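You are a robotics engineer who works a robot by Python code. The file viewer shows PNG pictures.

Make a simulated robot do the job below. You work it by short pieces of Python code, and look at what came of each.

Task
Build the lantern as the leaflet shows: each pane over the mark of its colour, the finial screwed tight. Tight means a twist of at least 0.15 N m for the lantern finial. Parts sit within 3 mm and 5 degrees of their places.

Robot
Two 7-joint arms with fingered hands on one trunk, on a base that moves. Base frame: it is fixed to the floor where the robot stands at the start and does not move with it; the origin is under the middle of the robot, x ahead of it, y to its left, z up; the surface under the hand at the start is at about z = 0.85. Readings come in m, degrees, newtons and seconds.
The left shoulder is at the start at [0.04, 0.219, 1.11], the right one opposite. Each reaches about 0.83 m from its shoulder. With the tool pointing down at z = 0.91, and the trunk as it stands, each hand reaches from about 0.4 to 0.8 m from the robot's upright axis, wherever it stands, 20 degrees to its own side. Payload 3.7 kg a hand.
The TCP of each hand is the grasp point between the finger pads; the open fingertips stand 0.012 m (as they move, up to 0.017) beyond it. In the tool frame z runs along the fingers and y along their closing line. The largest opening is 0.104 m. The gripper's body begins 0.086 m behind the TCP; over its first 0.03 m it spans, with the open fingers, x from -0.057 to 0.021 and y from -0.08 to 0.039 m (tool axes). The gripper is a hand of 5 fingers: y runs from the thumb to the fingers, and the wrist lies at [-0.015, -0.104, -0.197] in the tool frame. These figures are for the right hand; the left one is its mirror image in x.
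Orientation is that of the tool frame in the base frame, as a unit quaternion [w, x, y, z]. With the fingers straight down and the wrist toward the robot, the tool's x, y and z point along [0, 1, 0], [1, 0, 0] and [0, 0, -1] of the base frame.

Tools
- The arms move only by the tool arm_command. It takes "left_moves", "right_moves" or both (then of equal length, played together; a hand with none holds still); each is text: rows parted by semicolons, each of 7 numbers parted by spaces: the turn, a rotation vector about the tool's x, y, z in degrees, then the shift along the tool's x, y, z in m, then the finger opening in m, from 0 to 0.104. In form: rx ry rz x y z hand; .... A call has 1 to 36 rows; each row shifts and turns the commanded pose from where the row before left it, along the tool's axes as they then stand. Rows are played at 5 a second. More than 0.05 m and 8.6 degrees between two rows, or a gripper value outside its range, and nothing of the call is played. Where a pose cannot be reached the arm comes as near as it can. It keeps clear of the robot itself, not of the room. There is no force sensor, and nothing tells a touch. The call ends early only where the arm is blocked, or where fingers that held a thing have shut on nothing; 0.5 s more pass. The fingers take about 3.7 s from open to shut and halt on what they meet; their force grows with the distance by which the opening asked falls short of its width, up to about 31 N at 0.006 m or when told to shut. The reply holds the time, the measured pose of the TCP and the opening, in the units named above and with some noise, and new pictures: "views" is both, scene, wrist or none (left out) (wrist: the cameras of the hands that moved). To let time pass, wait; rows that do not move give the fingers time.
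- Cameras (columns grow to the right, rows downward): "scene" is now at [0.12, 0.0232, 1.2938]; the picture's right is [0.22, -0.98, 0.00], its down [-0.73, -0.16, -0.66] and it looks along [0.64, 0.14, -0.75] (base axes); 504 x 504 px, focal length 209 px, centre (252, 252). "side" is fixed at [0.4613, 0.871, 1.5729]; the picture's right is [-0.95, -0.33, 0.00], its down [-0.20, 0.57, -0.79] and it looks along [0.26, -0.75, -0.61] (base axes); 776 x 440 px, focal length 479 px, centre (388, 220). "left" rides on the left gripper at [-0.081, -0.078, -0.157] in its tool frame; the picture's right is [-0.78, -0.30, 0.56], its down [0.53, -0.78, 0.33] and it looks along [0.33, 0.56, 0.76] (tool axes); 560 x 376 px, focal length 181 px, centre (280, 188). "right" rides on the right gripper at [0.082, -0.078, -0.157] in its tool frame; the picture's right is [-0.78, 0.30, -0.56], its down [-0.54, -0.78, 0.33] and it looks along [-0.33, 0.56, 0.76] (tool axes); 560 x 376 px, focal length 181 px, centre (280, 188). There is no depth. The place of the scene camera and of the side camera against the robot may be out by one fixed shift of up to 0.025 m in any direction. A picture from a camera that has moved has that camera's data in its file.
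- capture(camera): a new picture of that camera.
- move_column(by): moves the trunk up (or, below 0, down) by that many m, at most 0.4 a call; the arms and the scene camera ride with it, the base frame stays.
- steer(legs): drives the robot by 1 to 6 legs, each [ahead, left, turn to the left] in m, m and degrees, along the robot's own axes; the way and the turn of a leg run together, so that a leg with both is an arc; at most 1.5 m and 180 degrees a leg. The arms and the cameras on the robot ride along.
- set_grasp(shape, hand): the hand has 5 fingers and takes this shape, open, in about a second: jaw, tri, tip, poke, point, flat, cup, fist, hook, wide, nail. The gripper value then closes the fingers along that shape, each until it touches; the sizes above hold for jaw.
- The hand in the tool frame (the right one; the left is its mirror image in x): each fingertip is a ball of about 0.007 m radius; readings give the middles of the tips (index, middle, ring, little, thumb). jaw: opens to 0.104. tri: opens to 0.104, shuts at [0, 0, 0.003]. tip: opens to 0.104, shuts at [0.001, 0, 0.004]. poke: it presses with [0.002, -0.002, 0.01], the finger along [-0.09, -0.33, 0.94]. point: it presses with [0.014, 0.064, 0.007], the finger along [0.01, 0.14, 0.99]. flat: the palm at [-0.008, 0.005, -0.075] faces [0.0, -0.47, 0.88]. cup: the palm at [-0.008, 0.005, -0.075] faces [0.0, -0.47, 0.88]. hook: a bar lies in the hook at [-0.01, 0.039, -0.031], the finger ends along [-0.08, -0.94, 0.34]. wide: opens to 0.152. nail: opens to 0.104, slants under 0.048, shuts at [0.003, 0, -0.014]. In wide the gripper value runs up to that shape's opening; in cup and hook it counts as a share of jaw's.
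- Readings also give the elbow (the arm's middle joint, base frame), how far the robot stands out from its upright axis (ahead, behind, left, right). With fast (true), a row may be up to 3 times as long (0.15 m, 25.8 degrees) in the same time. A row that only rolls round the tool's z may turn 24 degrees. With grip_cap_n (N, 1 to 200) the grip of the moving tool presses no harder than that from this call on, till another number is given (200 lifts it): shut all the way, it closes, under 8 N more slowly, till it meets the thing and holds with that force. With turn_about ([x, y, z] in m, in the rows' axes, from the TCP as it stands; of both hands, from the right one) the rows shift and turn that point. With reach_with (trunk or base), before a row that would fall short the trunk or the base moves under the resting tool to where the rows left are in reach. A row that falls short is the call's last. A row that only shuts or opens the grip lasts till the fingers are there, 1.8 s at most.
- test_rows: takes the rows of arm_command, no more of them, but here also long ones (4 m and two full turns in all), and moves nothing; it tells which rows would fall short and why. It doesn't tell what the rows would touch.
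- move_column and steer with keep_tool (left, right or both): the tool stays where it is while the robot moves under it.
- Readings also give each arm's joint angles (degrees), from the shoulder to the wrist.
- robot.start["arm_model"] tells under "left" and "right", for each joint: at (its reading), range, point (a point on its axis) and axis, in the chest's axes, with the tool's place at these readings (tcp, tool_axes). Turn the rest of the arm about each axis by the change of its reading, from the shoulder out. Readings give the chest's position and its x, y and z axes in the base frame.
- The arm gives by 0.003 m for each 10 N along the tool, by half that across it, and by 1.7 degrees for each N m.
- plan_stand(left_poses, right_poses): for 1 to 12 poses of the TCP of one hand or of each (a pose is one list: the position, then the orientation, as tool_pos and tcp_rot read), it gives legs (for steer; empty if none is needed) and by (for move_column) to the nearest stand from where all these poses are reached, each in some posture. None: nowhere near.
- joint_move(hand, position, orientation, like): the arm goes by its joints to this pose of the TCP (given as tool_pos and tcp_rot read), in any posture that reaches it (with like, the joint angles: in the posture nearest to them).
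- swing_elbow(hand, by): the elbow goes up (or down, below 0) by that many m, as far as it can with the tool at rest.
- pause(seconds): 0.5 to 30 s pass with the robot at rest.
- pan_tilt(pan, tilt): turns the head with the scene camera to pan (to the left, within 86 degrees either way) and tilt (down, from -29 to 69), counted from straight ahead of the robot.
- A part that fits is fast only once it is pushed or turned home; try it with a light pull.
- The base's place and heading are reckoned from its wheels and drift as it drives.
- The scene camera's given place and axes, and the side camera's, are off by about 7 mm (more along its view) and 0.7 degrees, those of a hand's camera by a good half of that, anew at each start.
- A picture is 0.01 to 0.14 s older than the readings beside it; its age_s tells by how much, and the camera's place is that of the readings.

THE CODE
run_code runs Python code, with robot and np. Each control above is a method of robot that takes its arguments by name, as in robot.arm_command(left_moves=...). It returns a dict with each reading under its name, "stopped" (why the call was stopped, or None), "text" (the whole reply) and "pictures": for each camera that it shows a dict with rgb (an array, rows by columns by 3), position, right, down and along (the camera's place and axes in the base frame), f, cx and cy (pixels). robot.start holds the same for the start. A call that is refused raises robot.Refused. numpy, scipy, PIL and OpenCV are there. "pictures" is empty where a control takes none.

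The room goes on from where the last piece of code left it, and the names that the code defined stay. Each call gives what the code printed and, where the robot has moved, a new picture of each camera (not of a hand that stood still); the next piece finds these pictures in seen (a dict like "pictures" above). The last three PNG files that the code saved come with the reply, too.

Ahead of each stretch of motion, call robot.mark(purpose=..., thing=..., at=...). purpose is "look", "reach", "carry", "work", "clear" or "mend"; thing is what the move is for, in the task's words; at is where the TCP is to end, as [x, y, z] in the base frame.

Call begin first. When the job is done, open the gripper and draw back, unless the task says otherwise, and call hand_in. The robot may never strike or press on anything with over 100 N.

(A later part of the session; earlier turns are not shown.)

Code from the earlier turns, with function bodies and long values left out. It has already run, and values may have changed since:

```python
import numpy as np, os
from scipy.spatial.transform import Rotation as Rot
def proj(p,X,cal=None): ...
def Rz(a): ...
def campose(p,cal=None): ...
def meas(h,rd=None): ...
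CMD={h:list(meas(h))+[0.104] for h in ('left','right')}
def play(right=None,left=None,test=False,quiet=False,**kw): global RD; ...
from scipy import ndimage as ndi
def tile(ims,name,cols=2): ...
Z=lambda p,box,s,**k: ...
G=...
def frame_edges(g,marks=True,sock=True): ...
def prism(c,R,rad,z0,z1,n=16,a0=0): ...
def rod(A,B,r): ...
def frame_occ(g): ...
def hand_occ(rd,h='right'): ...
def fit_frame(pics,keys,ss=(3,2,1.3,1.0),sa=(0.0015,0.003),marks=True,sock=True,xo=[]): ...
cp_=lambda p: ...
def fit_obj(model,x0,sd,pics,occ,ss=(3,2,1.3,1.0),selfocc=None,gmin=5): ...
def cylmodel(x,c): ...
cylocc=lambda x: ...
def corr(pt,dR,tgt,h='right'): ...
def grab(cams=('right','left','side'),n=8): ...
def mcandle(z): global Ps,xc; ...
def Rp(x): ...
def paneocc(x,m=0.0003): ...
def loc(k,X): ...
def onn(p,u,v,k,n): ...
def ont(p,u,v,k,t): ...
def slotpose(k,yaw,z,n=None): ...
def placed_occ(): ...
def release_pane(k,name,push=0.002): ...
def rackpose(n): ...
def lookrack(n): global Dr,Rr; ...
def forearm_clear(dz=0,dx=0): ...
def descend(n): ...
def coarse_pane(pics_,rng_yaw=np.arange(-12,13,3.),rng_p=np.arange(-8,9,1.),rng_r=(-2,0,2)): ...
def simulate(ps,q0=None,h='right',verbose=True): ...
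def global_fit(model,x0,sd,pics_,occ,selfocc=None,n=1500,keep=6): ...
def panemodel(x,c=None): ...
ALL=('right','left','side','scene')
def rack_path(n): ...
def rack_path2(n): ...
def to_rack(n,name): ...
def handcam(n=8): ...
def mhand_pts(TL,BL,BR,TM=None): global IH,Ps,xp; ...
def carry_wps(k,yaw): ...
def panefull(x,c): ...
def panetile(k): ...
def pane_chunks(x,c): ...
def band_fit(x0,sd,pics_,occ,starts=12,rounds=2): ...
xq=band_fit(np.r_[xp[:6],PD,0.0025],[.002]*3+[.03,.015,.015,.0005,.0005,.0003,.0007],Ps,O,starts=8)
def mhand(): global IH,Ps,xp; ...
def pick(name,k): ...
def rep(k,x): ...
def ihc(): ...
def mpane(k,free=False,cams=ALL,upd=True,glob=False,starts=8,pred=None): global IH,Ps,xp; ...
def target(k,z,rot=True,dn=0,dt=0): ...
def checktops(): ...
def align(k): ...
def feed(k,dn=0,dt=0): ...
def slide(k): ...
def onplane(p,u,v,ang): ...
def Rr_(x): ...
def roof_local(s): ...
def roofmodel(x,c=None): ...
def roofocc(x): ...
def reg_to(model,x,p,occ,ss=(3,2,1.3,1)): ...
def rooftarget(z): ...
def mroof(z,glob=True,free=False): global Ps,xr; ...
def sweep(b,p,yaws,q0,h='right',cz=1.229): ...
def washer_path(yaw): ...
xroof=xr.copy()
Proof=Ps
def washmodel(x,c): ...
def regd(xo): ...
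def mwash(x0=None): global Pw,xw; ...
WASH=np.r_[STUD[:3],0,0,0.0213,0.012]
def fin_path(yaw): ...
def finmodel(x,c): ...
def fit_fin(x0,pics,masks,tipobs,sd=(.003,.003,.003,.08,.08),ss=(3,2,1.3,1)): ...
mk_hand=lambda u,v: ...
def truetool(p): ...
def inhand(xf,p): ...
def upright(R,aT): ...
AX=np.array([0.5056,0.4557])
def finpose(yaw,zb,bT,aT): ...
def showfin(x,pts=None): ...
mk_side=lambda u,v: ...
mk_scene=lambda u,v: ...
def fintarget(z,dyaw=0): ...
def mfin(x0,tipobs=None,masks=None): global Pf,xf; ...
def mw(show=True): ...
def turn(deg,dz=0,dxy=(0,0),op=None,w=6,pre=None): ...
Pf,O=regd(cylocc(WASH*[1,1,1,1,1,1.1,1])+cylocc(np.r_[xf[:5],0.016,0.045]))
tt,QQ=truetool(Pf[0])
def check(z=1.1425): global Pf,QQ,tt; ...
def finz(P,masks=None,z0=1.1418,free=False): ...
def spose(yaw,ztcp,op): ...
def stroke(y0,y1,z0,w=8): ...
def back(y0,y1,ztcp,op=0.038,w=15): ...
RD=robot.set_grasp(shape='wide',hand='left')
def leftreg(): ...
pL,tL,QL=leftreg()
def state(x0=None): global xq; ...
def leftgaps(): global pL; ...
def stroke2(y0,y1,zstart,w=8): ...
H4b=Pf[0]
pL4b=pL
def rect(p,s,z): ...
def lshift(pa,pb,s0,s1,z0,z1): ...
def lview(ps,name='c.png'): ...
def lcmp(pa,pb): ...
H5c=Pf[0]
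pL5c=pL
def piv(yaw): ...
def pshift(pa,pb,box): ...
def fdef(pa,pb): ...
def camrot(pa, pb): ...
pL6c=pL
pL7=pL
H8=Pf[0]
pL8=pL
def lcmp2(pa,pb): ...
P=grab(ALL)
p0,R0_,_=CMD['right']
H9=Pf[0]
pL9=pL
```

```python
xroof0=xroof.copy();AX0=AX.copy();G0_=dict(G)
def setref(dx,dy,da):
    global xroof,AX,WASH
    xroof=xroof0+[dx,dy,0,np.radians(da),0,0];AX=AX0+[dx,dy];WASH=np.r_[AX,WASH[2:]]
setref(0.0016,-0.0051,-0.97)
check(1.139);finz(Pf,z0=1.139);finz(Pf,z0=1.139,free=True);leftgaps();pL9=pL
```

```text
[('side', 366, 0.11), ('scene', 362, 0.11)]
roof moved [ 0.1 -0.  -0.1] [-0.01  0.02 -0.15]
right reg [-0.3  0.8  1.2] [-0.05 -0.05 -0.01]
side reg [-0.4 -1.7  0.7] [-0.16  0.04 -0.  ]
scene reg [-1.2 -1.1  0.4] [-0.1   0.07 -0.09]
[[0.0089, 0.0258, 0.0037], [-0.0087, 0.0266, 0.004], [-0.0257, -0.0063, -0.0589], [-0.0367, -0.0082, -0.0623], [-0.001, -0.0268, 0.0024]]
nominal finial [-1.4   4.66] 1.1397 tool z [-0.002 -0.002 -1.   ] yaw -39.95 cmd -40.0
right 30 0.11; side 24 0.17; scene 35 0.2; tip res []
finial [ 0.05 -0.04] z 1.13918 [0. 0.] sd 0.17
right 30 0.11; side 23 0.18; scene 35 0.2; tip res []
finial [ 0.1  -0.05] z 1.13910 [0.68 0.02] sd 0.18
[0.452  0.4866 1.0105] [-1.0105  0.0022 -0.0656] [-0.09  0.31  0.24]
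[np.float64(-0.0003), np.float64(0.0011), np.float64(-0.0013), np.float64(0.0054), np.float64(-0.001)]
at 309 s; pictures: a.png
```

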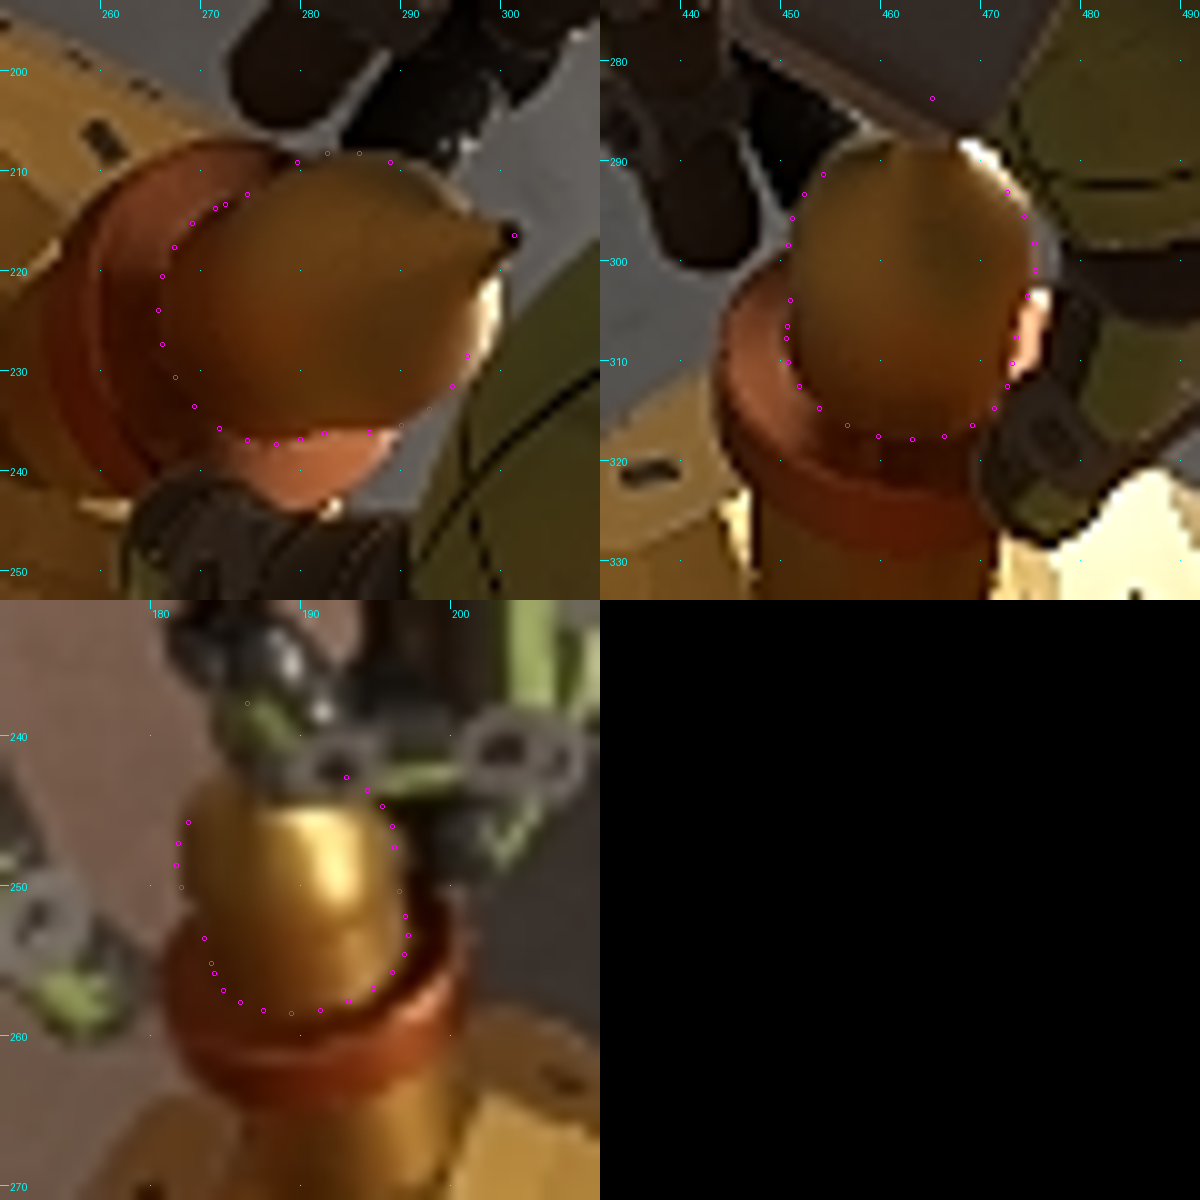

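```python
def framemodel(x,c):
    g=dict(G);g.update(x=x[0],y=x[1],a=x[2]);return frame_edges(g,False,False)
def frameocc(x):
    g=dict(G);g.update(x=x[0],y=x[1],a=x[2]);return frame_occ(g)+[prism(np.r_[x[:2],0],Rz(np.degrees(x[2])+30),0.064,0.87,1.02,6)]
def left_occ():
    t,Q=meas('left');W=lambda v:Q@np.array(v)+t;ft=RD['left_fingertips']
    return [rod(W(ft[4]),W([0,-0.04,-0.07]),.016),rod(W([0,-.045,-.05]),W([0,-.025,-.09]),.024),rod(W([.015,.0,-.09]),W([.015,-.104,-.197]),.042)]+[rod(W(ft[i]),W([ft[i][0],.04,-.07]),.013) for i in range(4)]
def fframe(P,x0):
    x,sd=fit_obj(framemodel,x0,[.004,.004,.05],P,hand_occ(RD)+left_occ()+roofocc(xroof),ss=(3,2,1.3,1),selfocc=frameocc)
    print('frame minus roof',((x[:2]-xroof[:2])*1e3).round(2),'yaw',np.degrees(x[2]+np.pi/6-xroof[3]).round(2),(sd[:2]*1e3).round(2));return x
P=[pL9,Pf[0],Pf[2]]
x=fframe(P,[xroof[0],xroof[1],xroof[3]-np.pi/6]);x=fframe(P,[xroof[0],xroof[1]+0.002,xroof[3]-np.pi/6+0.01])
tile([Z(P[0],(170,190,340,360),3.5,grid=0,pts=P[0]['oe']),Z(P[1],(150,200,250,300),6,grid=0,pts=P[1]['oe']),Z(P[2],(165,285,245,365),7.5,grid=0,pts=P[2]['oe']),Z(Pf[1],(385,350,530,440),4,grid=0)],'a.png')
# height gauge, with the axis of each picture's own reference
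def rect(p,s,z):
    A=p.get('ax',AX0);c=campose(p)[0];d=np.r_[A,0]-np.r_[c[:2],0];d/=np.linalg.norm(d);e=np.array([d[1],-d[0],0])
    X=np.r_[A,0]+s[...,None]*e+z[...,None]*[0,0,1];uv=proj(p,X.reshape(-1,3))-.5
    return np.stack([ndi.map_coordinates(p['rgb'][...,k].astype(float),[uv[:,1],uv[:,0]],order=3) for k in range(3)],1).reshape(*s.shape,3)
pL9['ax']=AX.copy()
def tipz(p):
    s,z=np.meshgrid(np.arange(-.004,.0051,.0002),np.arange(1.176,1.19,.00005));I=rect(p,s,z);g=np.clip(I[...,0]-I[...,2],0,None)
    pr=np.sort(g,1)[:,-8:].mean(1);d=-np.gradient(ndi.gaussian_filter1d(pr,6));k=np.argmax(d*(z[:,0]>1.181))
    s2,z2=np.meshgrid(np.arange(0.002,.012,.0003),np.arange(1.137,1.148,.00005));p2=rect(p,s2,z2)[...,1].mean(1);k2=np.argmax(np.gradient(ndi.gaussian_filter1d(p2,6)))
    return round(z[k,0],5),round(z2[k2,0],5),round((z[k,0]-z2[k2,0])*1e3,2)
for n,a in (('pL4a',0),('pL4b',70),('pL5b',200),('pL5c',270),('pL6b',400),('pL6c',400),('pL9',470)): print(n,a,tipz(globals()[n]),'free',round(-a/360*1.25,2))
```

```text
[('left', 34, 0.46), ('right', 48, 0.32), ('scene', 130, 0.31)]
frame minus roof [0.11 0.32] yaw -0.59 [0.11 0.08]
[('left', 33, 0.24), ('right', 62, 0.34), ('scene', 120, 0.29)]
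frame minus roof [-0.16  1.14] yaw 0.01 [0.09 0.08]
pL4a 0 (np.float64(1.18465), np.float64(1.143), np.float64(41.65)) free 0.0
pL4b 70 (np.float64(1.18455), np.float64(1.14295), np.float64(41.6)) free -0.24
pL5b 200 (np.float64(1.18395), np.float64(1.14295), np.float64(41.0)) free -0.69
pL5c 270 (np.float64(1.18415), np.float64(1.1429), np.float64(41.25)) free -0.94
pL6b 400 (np.float64(1.1831), np.float64(1.14285), np.float64(40.25)) free -1.39
pL6c 400 (np.float64(1.1837), np.float64(1.14275), np.float64(40.95)) free -1.39
pL9 470 (np.float64(1.1834), np.float64(1.1427), np.float64(40.7)) free -1.63
at 309 s; pictures: a.png
```

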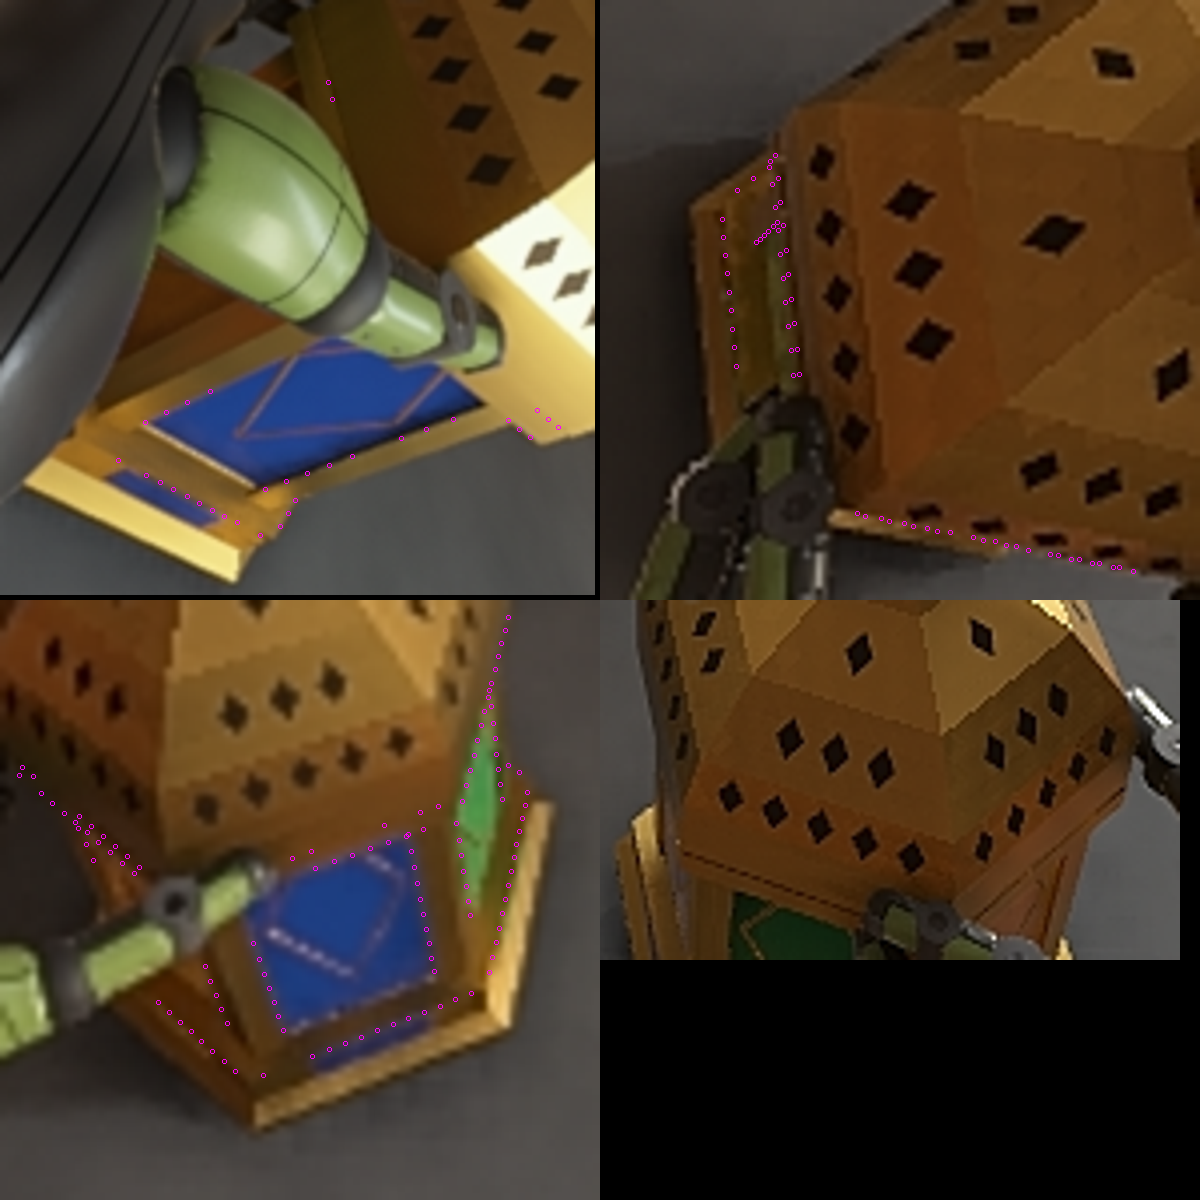

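```python
robot.mark(purpose='work',thing='finial',at=[float(AX[0]),float(AX[1]),1.152])
p0,R0_,_=CMD['right'];s0=(p0+[0.0012,-0.0040,0.001],R0_,0.038)
play([s0]+turn(50,0.0002,dxy=(0.0002,-0.0006),w=8.4,pre=s0))
check(1.1392);finz(Pf,z0=1.1392);print(RD['left_width'])
```

```text
right t 311.3 pos [0.5083 0.4514 1.1535] err mm [ 0.8 -1.8  3. ] rot err [-0.48 -0.04  0.23] w 0.0381 q [131.2, 18.5, -114.5, 106.3, 87.9, -76.7, 100.0] elbow [0.4415, 0.1354, 1.4252] chest z 1.2289
[('side', 375, 0.1), ('scene', 360, 0.2)]
roof moved [ 1.9 -0.7  0. ] [ 0.34  0.17 -0.22]
right reg [-0.9  0.2 -0.7] [-0.28 -0.11  0.24]
side reg [-1.1 -0.7 -0.2] [-0.13  0.26  0.16]
scene reg [-2.2 -0.4 -0.7] [-0.17  0.08  0.03]
[[0.0089, 0.0258, 0.0037], [-0.0087, 0.0266, 0.004], [-0.0252, -0.0065, -0.0566], [-0.0367, -0.0082, -0.0623], [-0.001, -0.0268, 0.0024]]
nominal finial [-1.33  0.18] 1.1412 tool z [-0.003 -0.007 -1.   ] yaw 9.92 cmd 10.0
right 31 0.19; side 36 0.1; scene 18 0.3; tip res []
finial [-0.02  0.06] z 1.13919 [-0. -0.] sd 0.18
0.1017
at 311 s; pictures: scene, right, left, side, a.png
```

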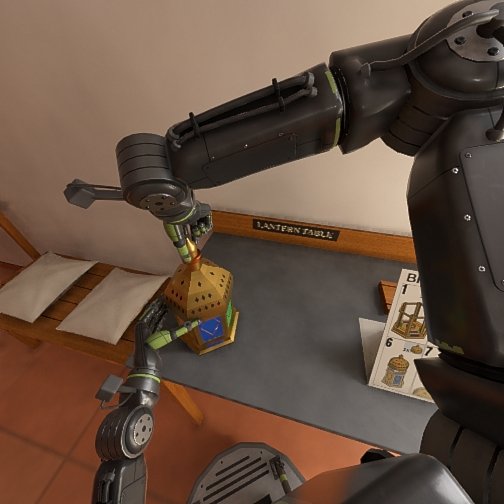

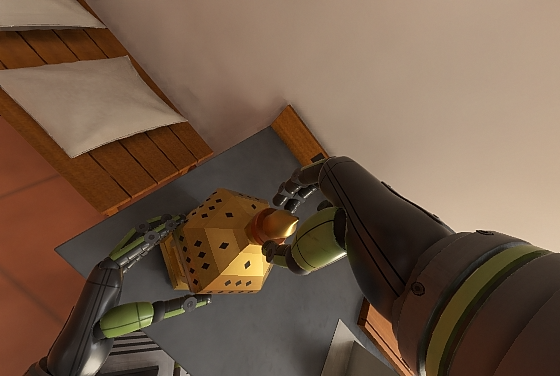

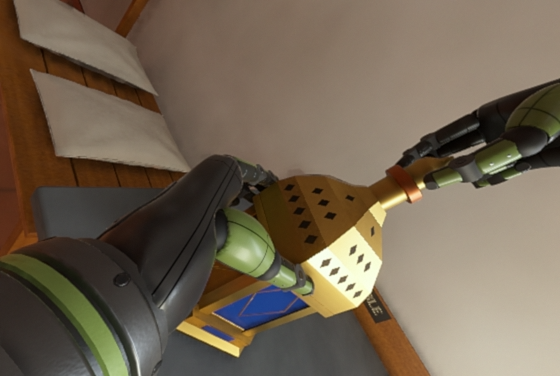

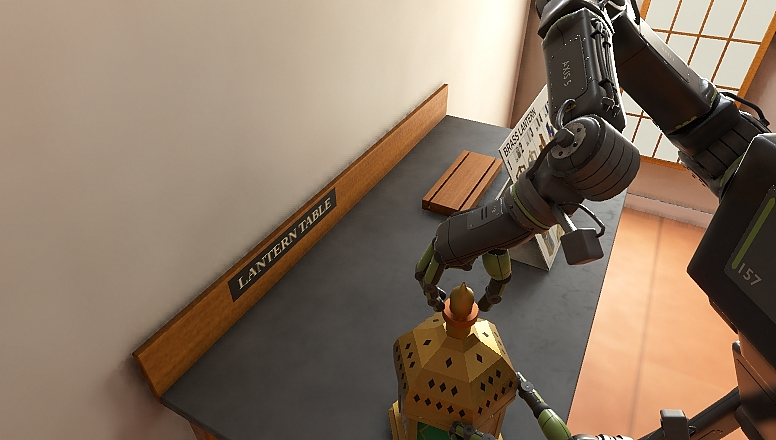

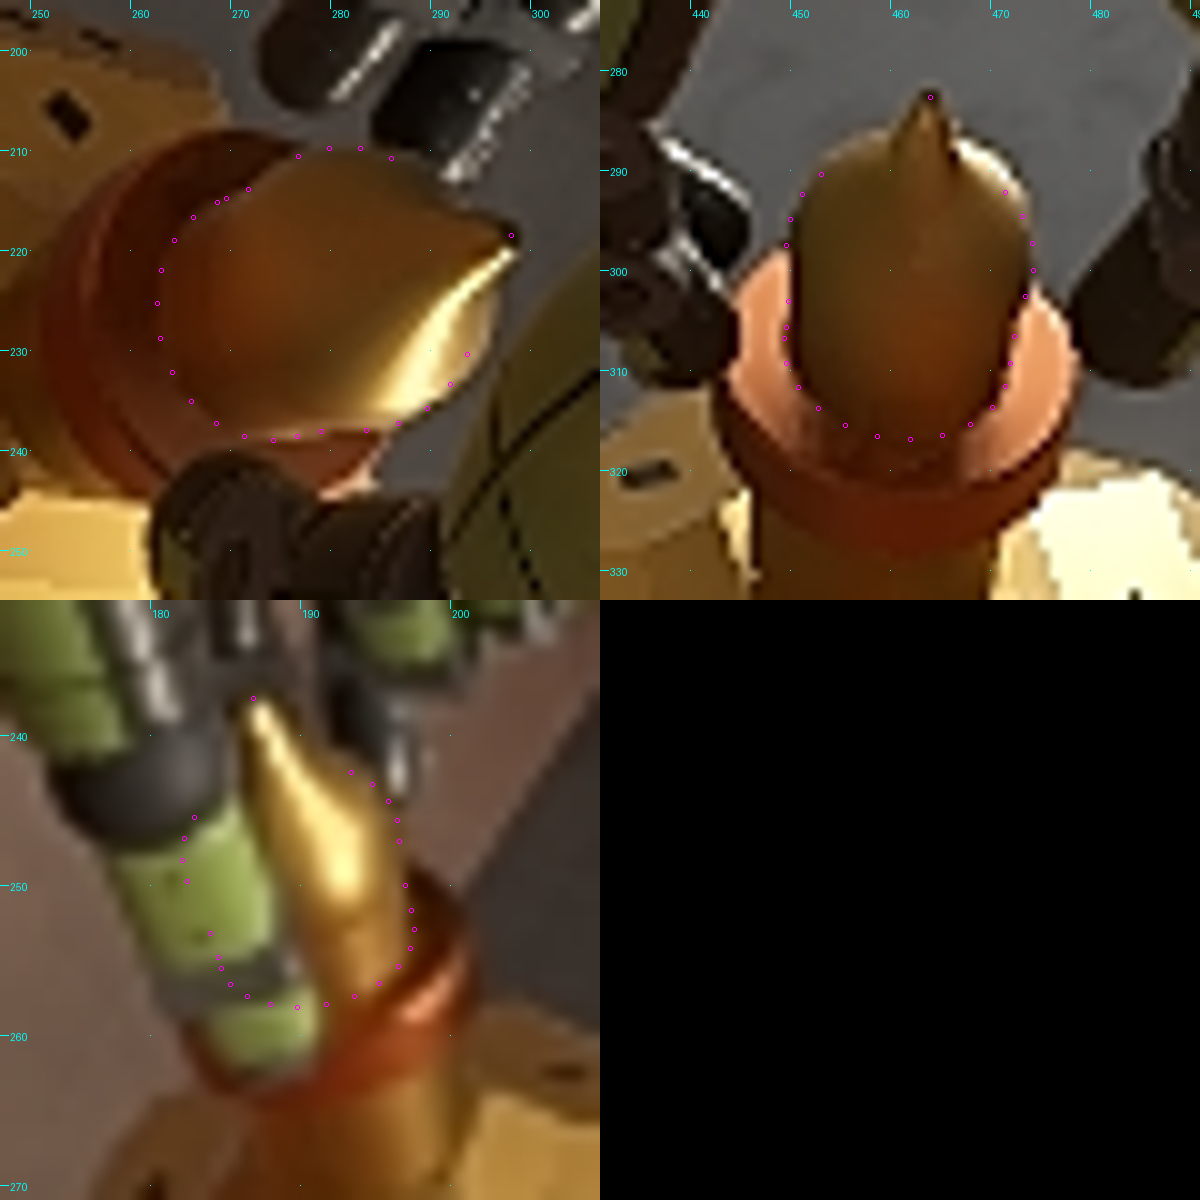

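```python
setref(0.0016+0.0018,-0.0051-0.0007,-0.97+0.34)
p0,R0_,_=CMD['right'];s0=(p0+[0.0016,-0.0011,0],R0_,0.038);s1=(s0[0],R0_,0)
play([s0,s1]+turn(-18,-0.001,dxy=(0,0.0008),w=4,pre=s1),grip_cap_n=26)
check(1.1392);leftgaps();H10=Pf[0];print(RD['left_width'])
```

```text
right t 314.2 pos [0.5102 0.4516 1.1523] err mm [ 0.8 -1.1  2.8] rot err [-0.01 -0.16  0.46] w 0.0163 q [130.8, 12.7, -115.3, 101.0, 92.8, -85.2, 114.1] elbow [0.4311, 0.1694, 1.4301] chest z 1.2289
[('side', 380, 0.1), ('scene', 363, 0.19)]
roof moved [ 0.8 -0.4  0. ] [-0.06  0.08 -0.11]
right reg [-0.1  1.4 -0.4] [-0.24 -0.17 -0.05]
side reg [ 0.3 -0.9  0.1] [-0.14  0.02 -0.03]
scene reg [-1.1 -1.  -0.3] [-0.14  0.03 -0.11]
[[0.0098, 0.0139, 0.0038], [-0.0071, 0.017, 0.0042], [-0.0247, -0.0039, -0.0661], [-0.037, -0.0049, -0.07], [-0.005, -0.0172, 0.002]]
nominal finial [-1.91  0.77] 1.1398 tool z [-0.002  0.001 -1.   ] yaw -7.58 cmd -8.0
[0.4511 0.4856 1.0129] [-1.0129  0.0006 -0.0678] [-0.02  0.24  0.19]
[np.float64(-0.0013), np.float64(-0.0022), np.float64(-0.0061), np.float64(0.0024), np.float64(0.0009)]
0.1005
at 314 s; pictures: scene, right, side, a.png
```

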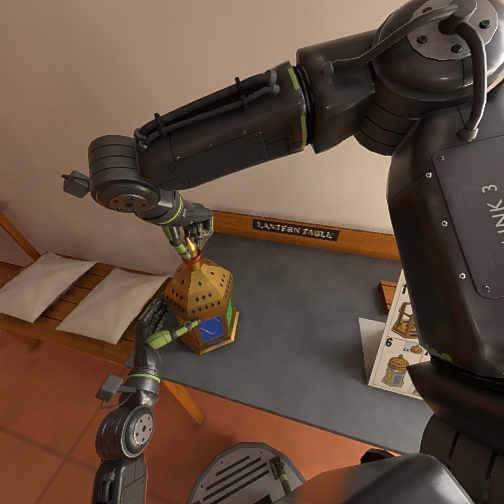

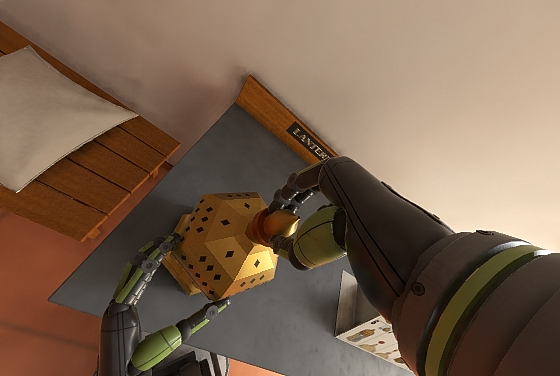

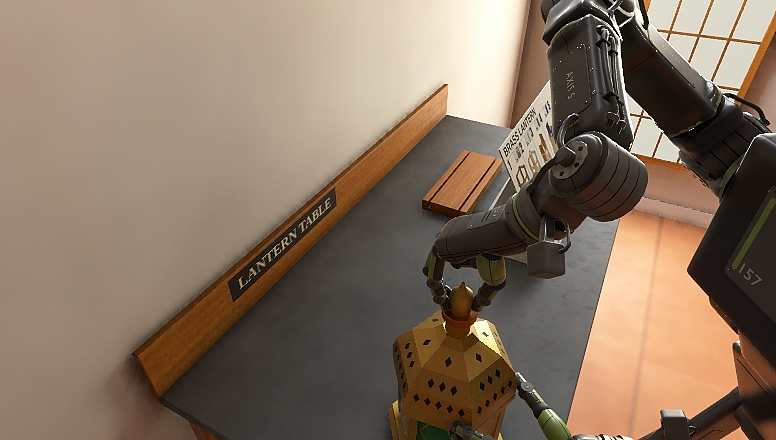

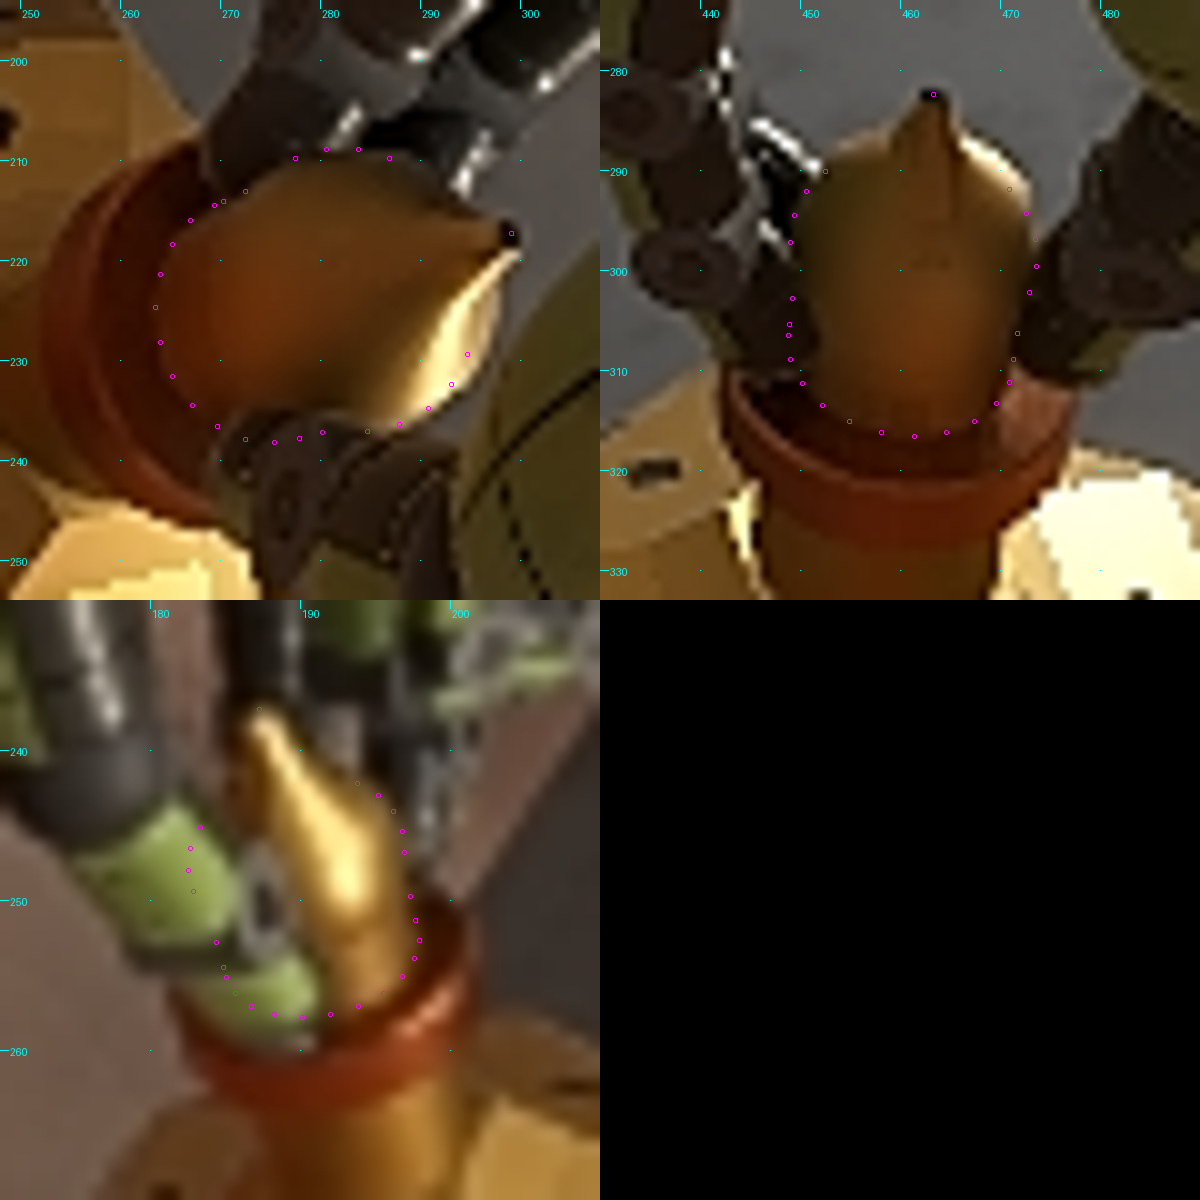

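```python
Hb=handcam(16);rb=meas('right');QQb=QQ.copy();ttb=tt.copy()
robot.mark(purpose='clear',thing='finial',at=[float(AX[0]),float(AX[1]),1.22])
p0,R0_,_=CMD['right']
play([(p0,R0_,0.046)])
Ha=handcam(16);ra=meas('right')
print('spring-back by camera',camrot(Hb,Ha),'reading',np.degrees(Rot.from_matrix(ra[1]@rb[1].T).as_rotvec()).round(2),(ra[0]-rb[0])*1e3)
check(1.1392);finz(Pf,z0=1.1392);leftgaps()
print('by roof',np.degrees(Rot.from_matrix(QQ@QQb.T).as_rotvec()).round(2),((tt-ttb)@QQ*1e3).round(2))
```

```text
right t 315.7 pos [0.5104 0.453  1.1522] err mm [1.  0.3 2.7] rot err [-0.1  -0.24  0.13] w 0.0467 q [130.8, 12.5, -115.3, 100.7, 92.8, -85.3, 114.2] elbow [0.427, 0.1685, 1.4308] chest z 1.2289
spring-back by camera [ 0.   -0.4  -0.28] reading [-0.09 -0.08 -0.32] [ 0.2  1.4 -0.1]
[('side', 366, 0.1), ('scene', 354, 0.15)]
roof moved [ 0.8 -0.5  0. ] [-0.03  0.07 -0.14]
right reg [0.8 1.4 0.2] [-0.11 -0.14 -0.01]
side reg [ 0.3 -1.   0. ] [-0.15  0.02 -0.03]
scene reg [-1.6 -0.9 -0.1] [-0.13  0.07 -0.08]
[[0.0099, 0.0295, 0.0042], [-0.0084, 0.0301, 0.0037], [-0.0242, -0.0067, -0.0567], [-0.036, -0.0092, -0.0621], [0.0009, -0.0316, 0.0033]]
nominal finial [-0.8   1.25] 1.1399 tool z [ 0.001  0.    -1.   ] yaw -7.87 cmd -8.0
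right 30 0.24; side 46 0.2; scene 25 0.29; tip res []
finial [0.04 0.05] z 1.13923 [0. 0.] sd 0.17
[0.4512 0.4856 1.013 ] [-1.013   0.0006 -0.0677] [-0.1   0.23  0.13]
[np.float64(-0.0023), np.float64(-0.0022), np.float64(-0.0061), np.float64(0.0024), np.float64(0.0008)]
by roof [-0.06 -0.21 -0.29] [ 0.64  1.   -0.02]
at 316 s; pictures: scene, right, left, side, a.png
```

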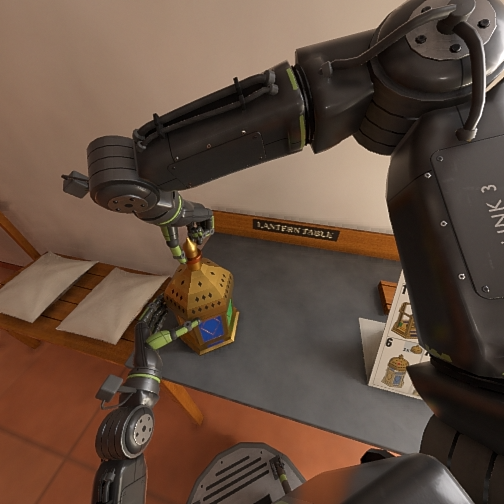

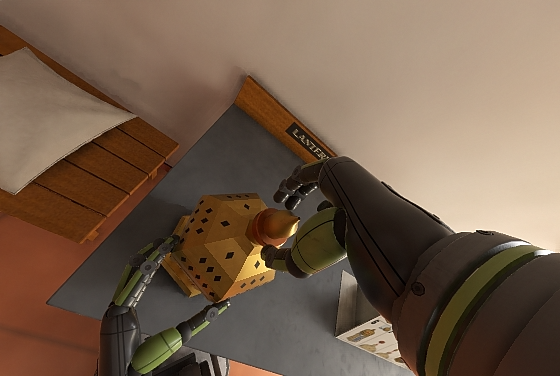

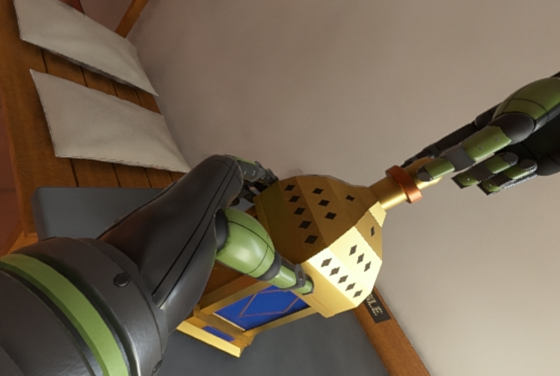

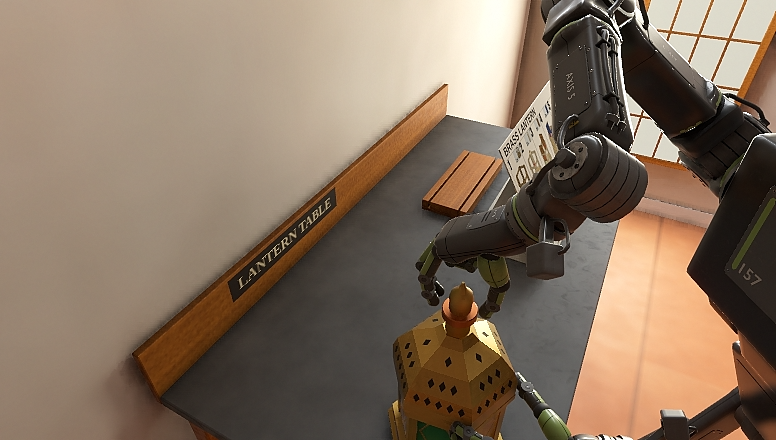

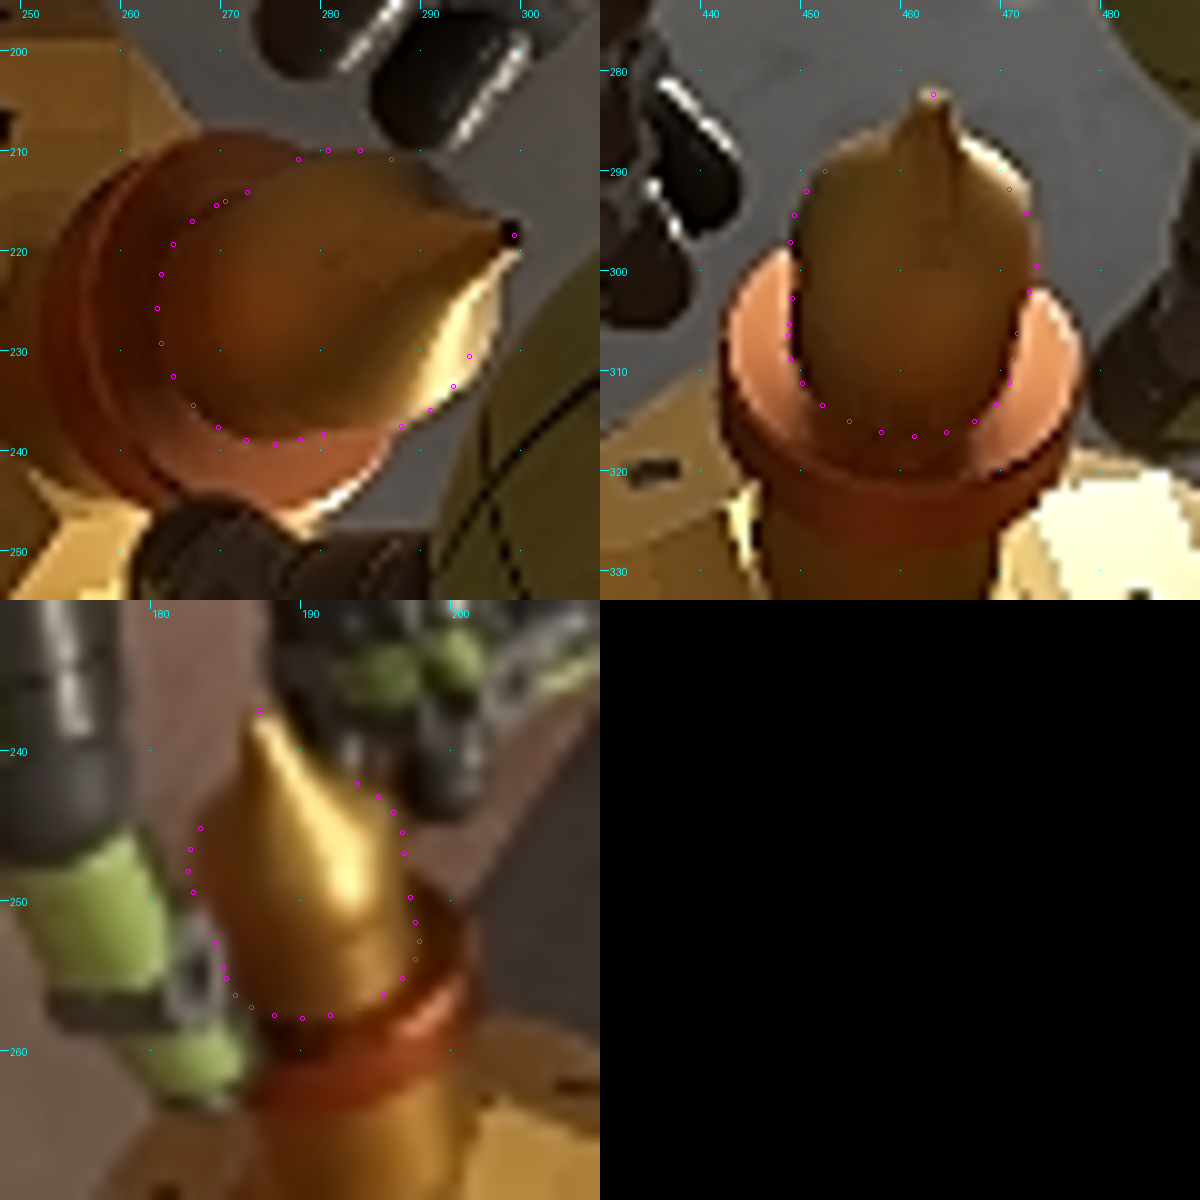

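```python
setref(0.0016+0.0018+0.0008,-0.0051-0.0007-0.0005,-0.97+0.34-0.04)
robot.mark(purpose='work',thing='finial',at=[float(AX[0]),float(AX[1]),1.152])
p0,R0_,_=CMD['right'];s0=(p0+[0.0008,-0.0027,0.0007],R0_,0.034);s1=(s0[0],R0_,0)
ps=turn(-30,-0.0012,w=4,pre=s1);n=len(ps)
ps=[(p+R[:,0]*(0.0035*(i+1)/n-0.0015)+R0_[:,0]*0.0015,R,o) for i,(p,R,o) in enumerate(ps)]
play([s0,s1]+ps,grip_cap_n=31)
check(1.1392);leftgaps();H11=Pf[0];print(RD['left_width'])
```

```text
right t 319.0 pos [0.5106 0.4528 1.1518] err mm [-1.3  0.3  2.8] rot err [-0.67  0.06  0.57] w 0.0191 q [129.5, 2.8, -118.9, 86.3, 105.8, -97.5, 132.0] elbow [0.4146, 0.2216, 1.4254] chest z 1.2294
[('side', 374, 0.1), ('scene', 362, 0.15)]
roof moved [0.  0.1 0. ] [ 0.01  0.09 -0.13]
right reg [0.7 0.8 1.1] [-0.02 -0.01 -0.02]
side reg [-0.1 -1.1  0.5] [-0.11  0.01  0.01]
scene reg [-1.3 -1.3  0.1] [-0.12  0.12 -0.06]
[[0.0086, 0.014, 0.0033], [-0.0098, 0.0151, 0.0032], [-0.025, -0.0045, -0.0658], [-0.038, -0.0047, -0.071], [-0.0071, -0.0172, 0.001]]
nominal finial [-1.05  1.8 ] 1.1393 tool z [-0.001 -0.011 -1.   ] yaw -37.43 cmd -38.0
[0.452  0.4864 1.0122] [-1.0122  0.0018 -0.0684] [-0.05  0.38  0.25]
[np.float64(-0.001), np.float64(-0.0008), np.float64(-0.0048), np.float64(0.0037), np.float64(-0.0012)]
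0.0927
at 319 s; pictures: scene, right, side, a.png
```

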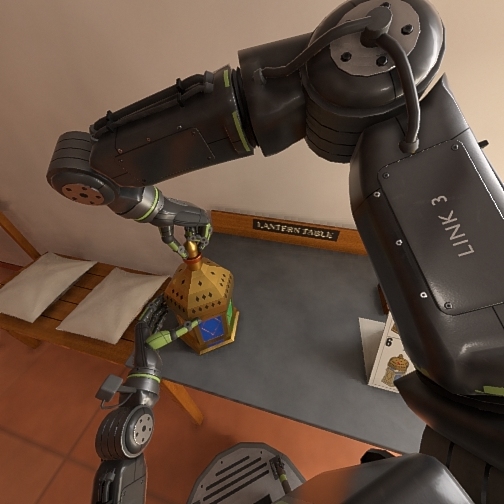

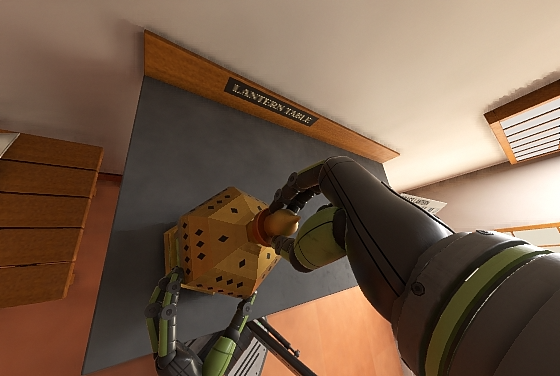

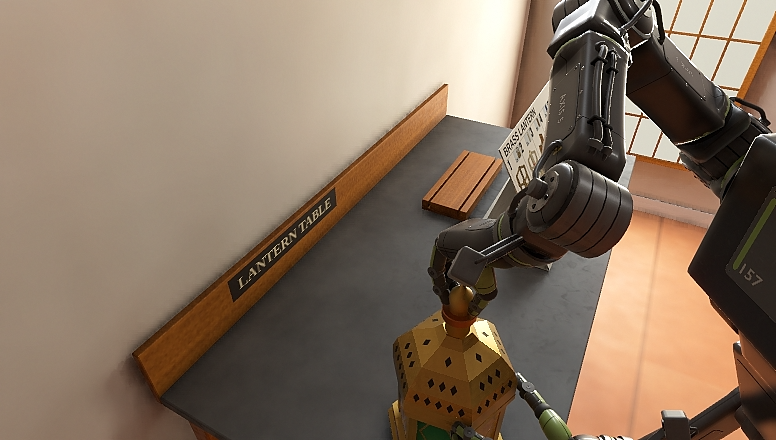

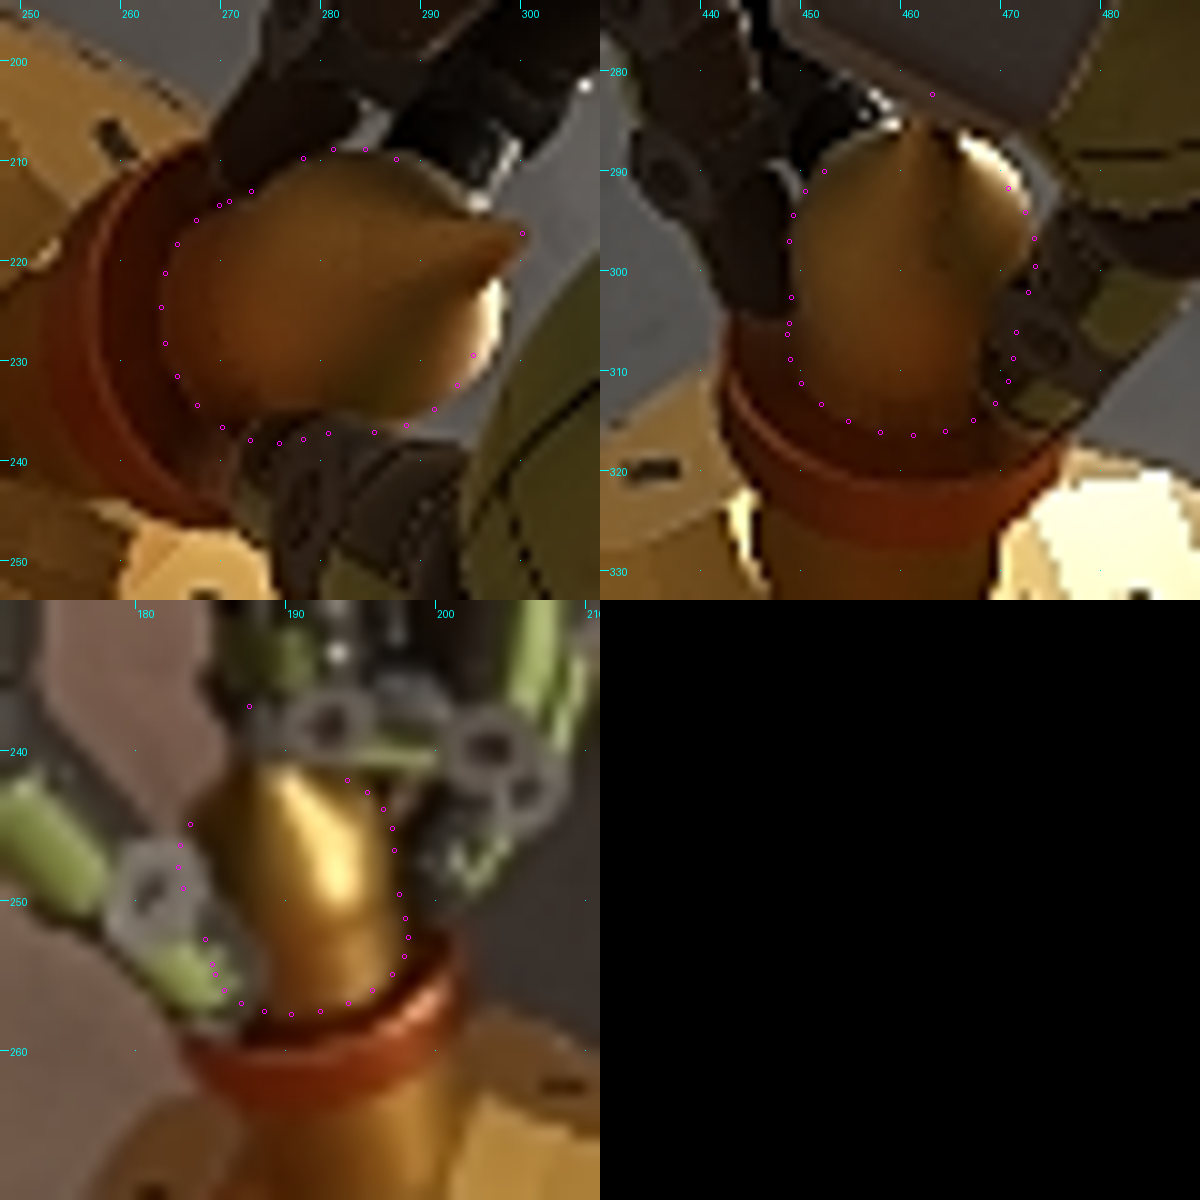

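```python
Hb=handcam(16);rb=meas('right');QQb=QQ.copy();ttb=tt.copy()
robot.mark(purpose='clear',thing='finial',at=[float(AX[0]),float(AX[1]),1.22])
p0,R0_,_=CMD['right']
play([(p0,R0_,0.048)])
Ha=handcam(16);ra=meas('right')
print('spring-back by camera',camrot(Hb,Ha),'reading',np.degrees(Rot.from_matrix(ra[1]@rb[1].T).as_rotvec()).round(2),(ra[0]-rb[0])*1e3)
check(1.1392);finz(Pf,z0=1.1392);leftgaps();pL12=pL;pL12['ax']=AX.copy()
print('by roof',np.degrees(Rot.from_matrix(QQ@QQb.T).as_rotvec()).round(2),((tt-ttb)@QQ*1e3).round(2))
lcmp2(pL9,pL12);print(tipz(pL9),tipz(pL12));lview([pL9,pL12])
```

```text
right t 320.5 pos [0.5132 0.4519 1.1507] err mm [ 1.3 -0.6  1.7] rot err [-0.41  0.06  0.05] w 0.0481 q [129.4, 2.8, -118.9, 85.9, 105.8, -97.7, 132.3] elbow [0.4146, 0.2216, 1.4254] chest z 1.2308
spring-back by camera [ 0.2  -0.27 -0.55] reading [ 0.26 -0.   -0.51] [ 2.6 -0.9 -1.1]
[('side', 361, 0.1), ('scene', 361, 0.19)]
roof moved [ 0.1  0.  -0. ] [ 0.01  0.08 -0.14]
right reg [ 0.6  0.2 -0.7] [-0.08  0.01  0.02]
side reg [-0.2 -1.   0.4] [-0.1   0.01  0.  ]
scene reg [-1.1 -1.2  0.3] [-0.11  0.08 -0.05]
[[0.009, 0.0303, 0.0038], [-0.0092, 0.0304, 0.0039], [-0.0244, -0.006, -0.0561], [-0.0368, -0.0078, -0.0625], [0.0001, -0.0324, 0.0033]]
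nominal finial [1.47 2.13] 1.1397 tool z [-0.002 -0.007 -1.   ] yaw -38.01 cmd -38.0
right 28 0.15; side 27 0.1; scene 41 0.3; tip res []
finial [ 0.11 -0.01] z 1.13954 [0. 0.] sd 0.18
[0.452  0.4888 1.0127] [-1.0127  0.0038 -0.0697] [-0.09  0.26  0.32]
[np.float64(-0.0005), np.float64(0.0017), np.float64(-0.0023), np.float64(0.0061), np.float64(-0.0012)]
by roof [ 0.26  0.02 -0.59] [ 1.76  1.83 -0.41]
bulge right [ 0.05 -0.42] tip [-0.22  0.43] washer [-0.1   0.02]
(np.float64(1.1834), np.float64(1.1427), np.float64(40.7)) (np.float64(1.1834), np.float64(1.14265), np.float64(40.75))
at 320 s; pictures: scene, right, left, side, a.png, c.png
```

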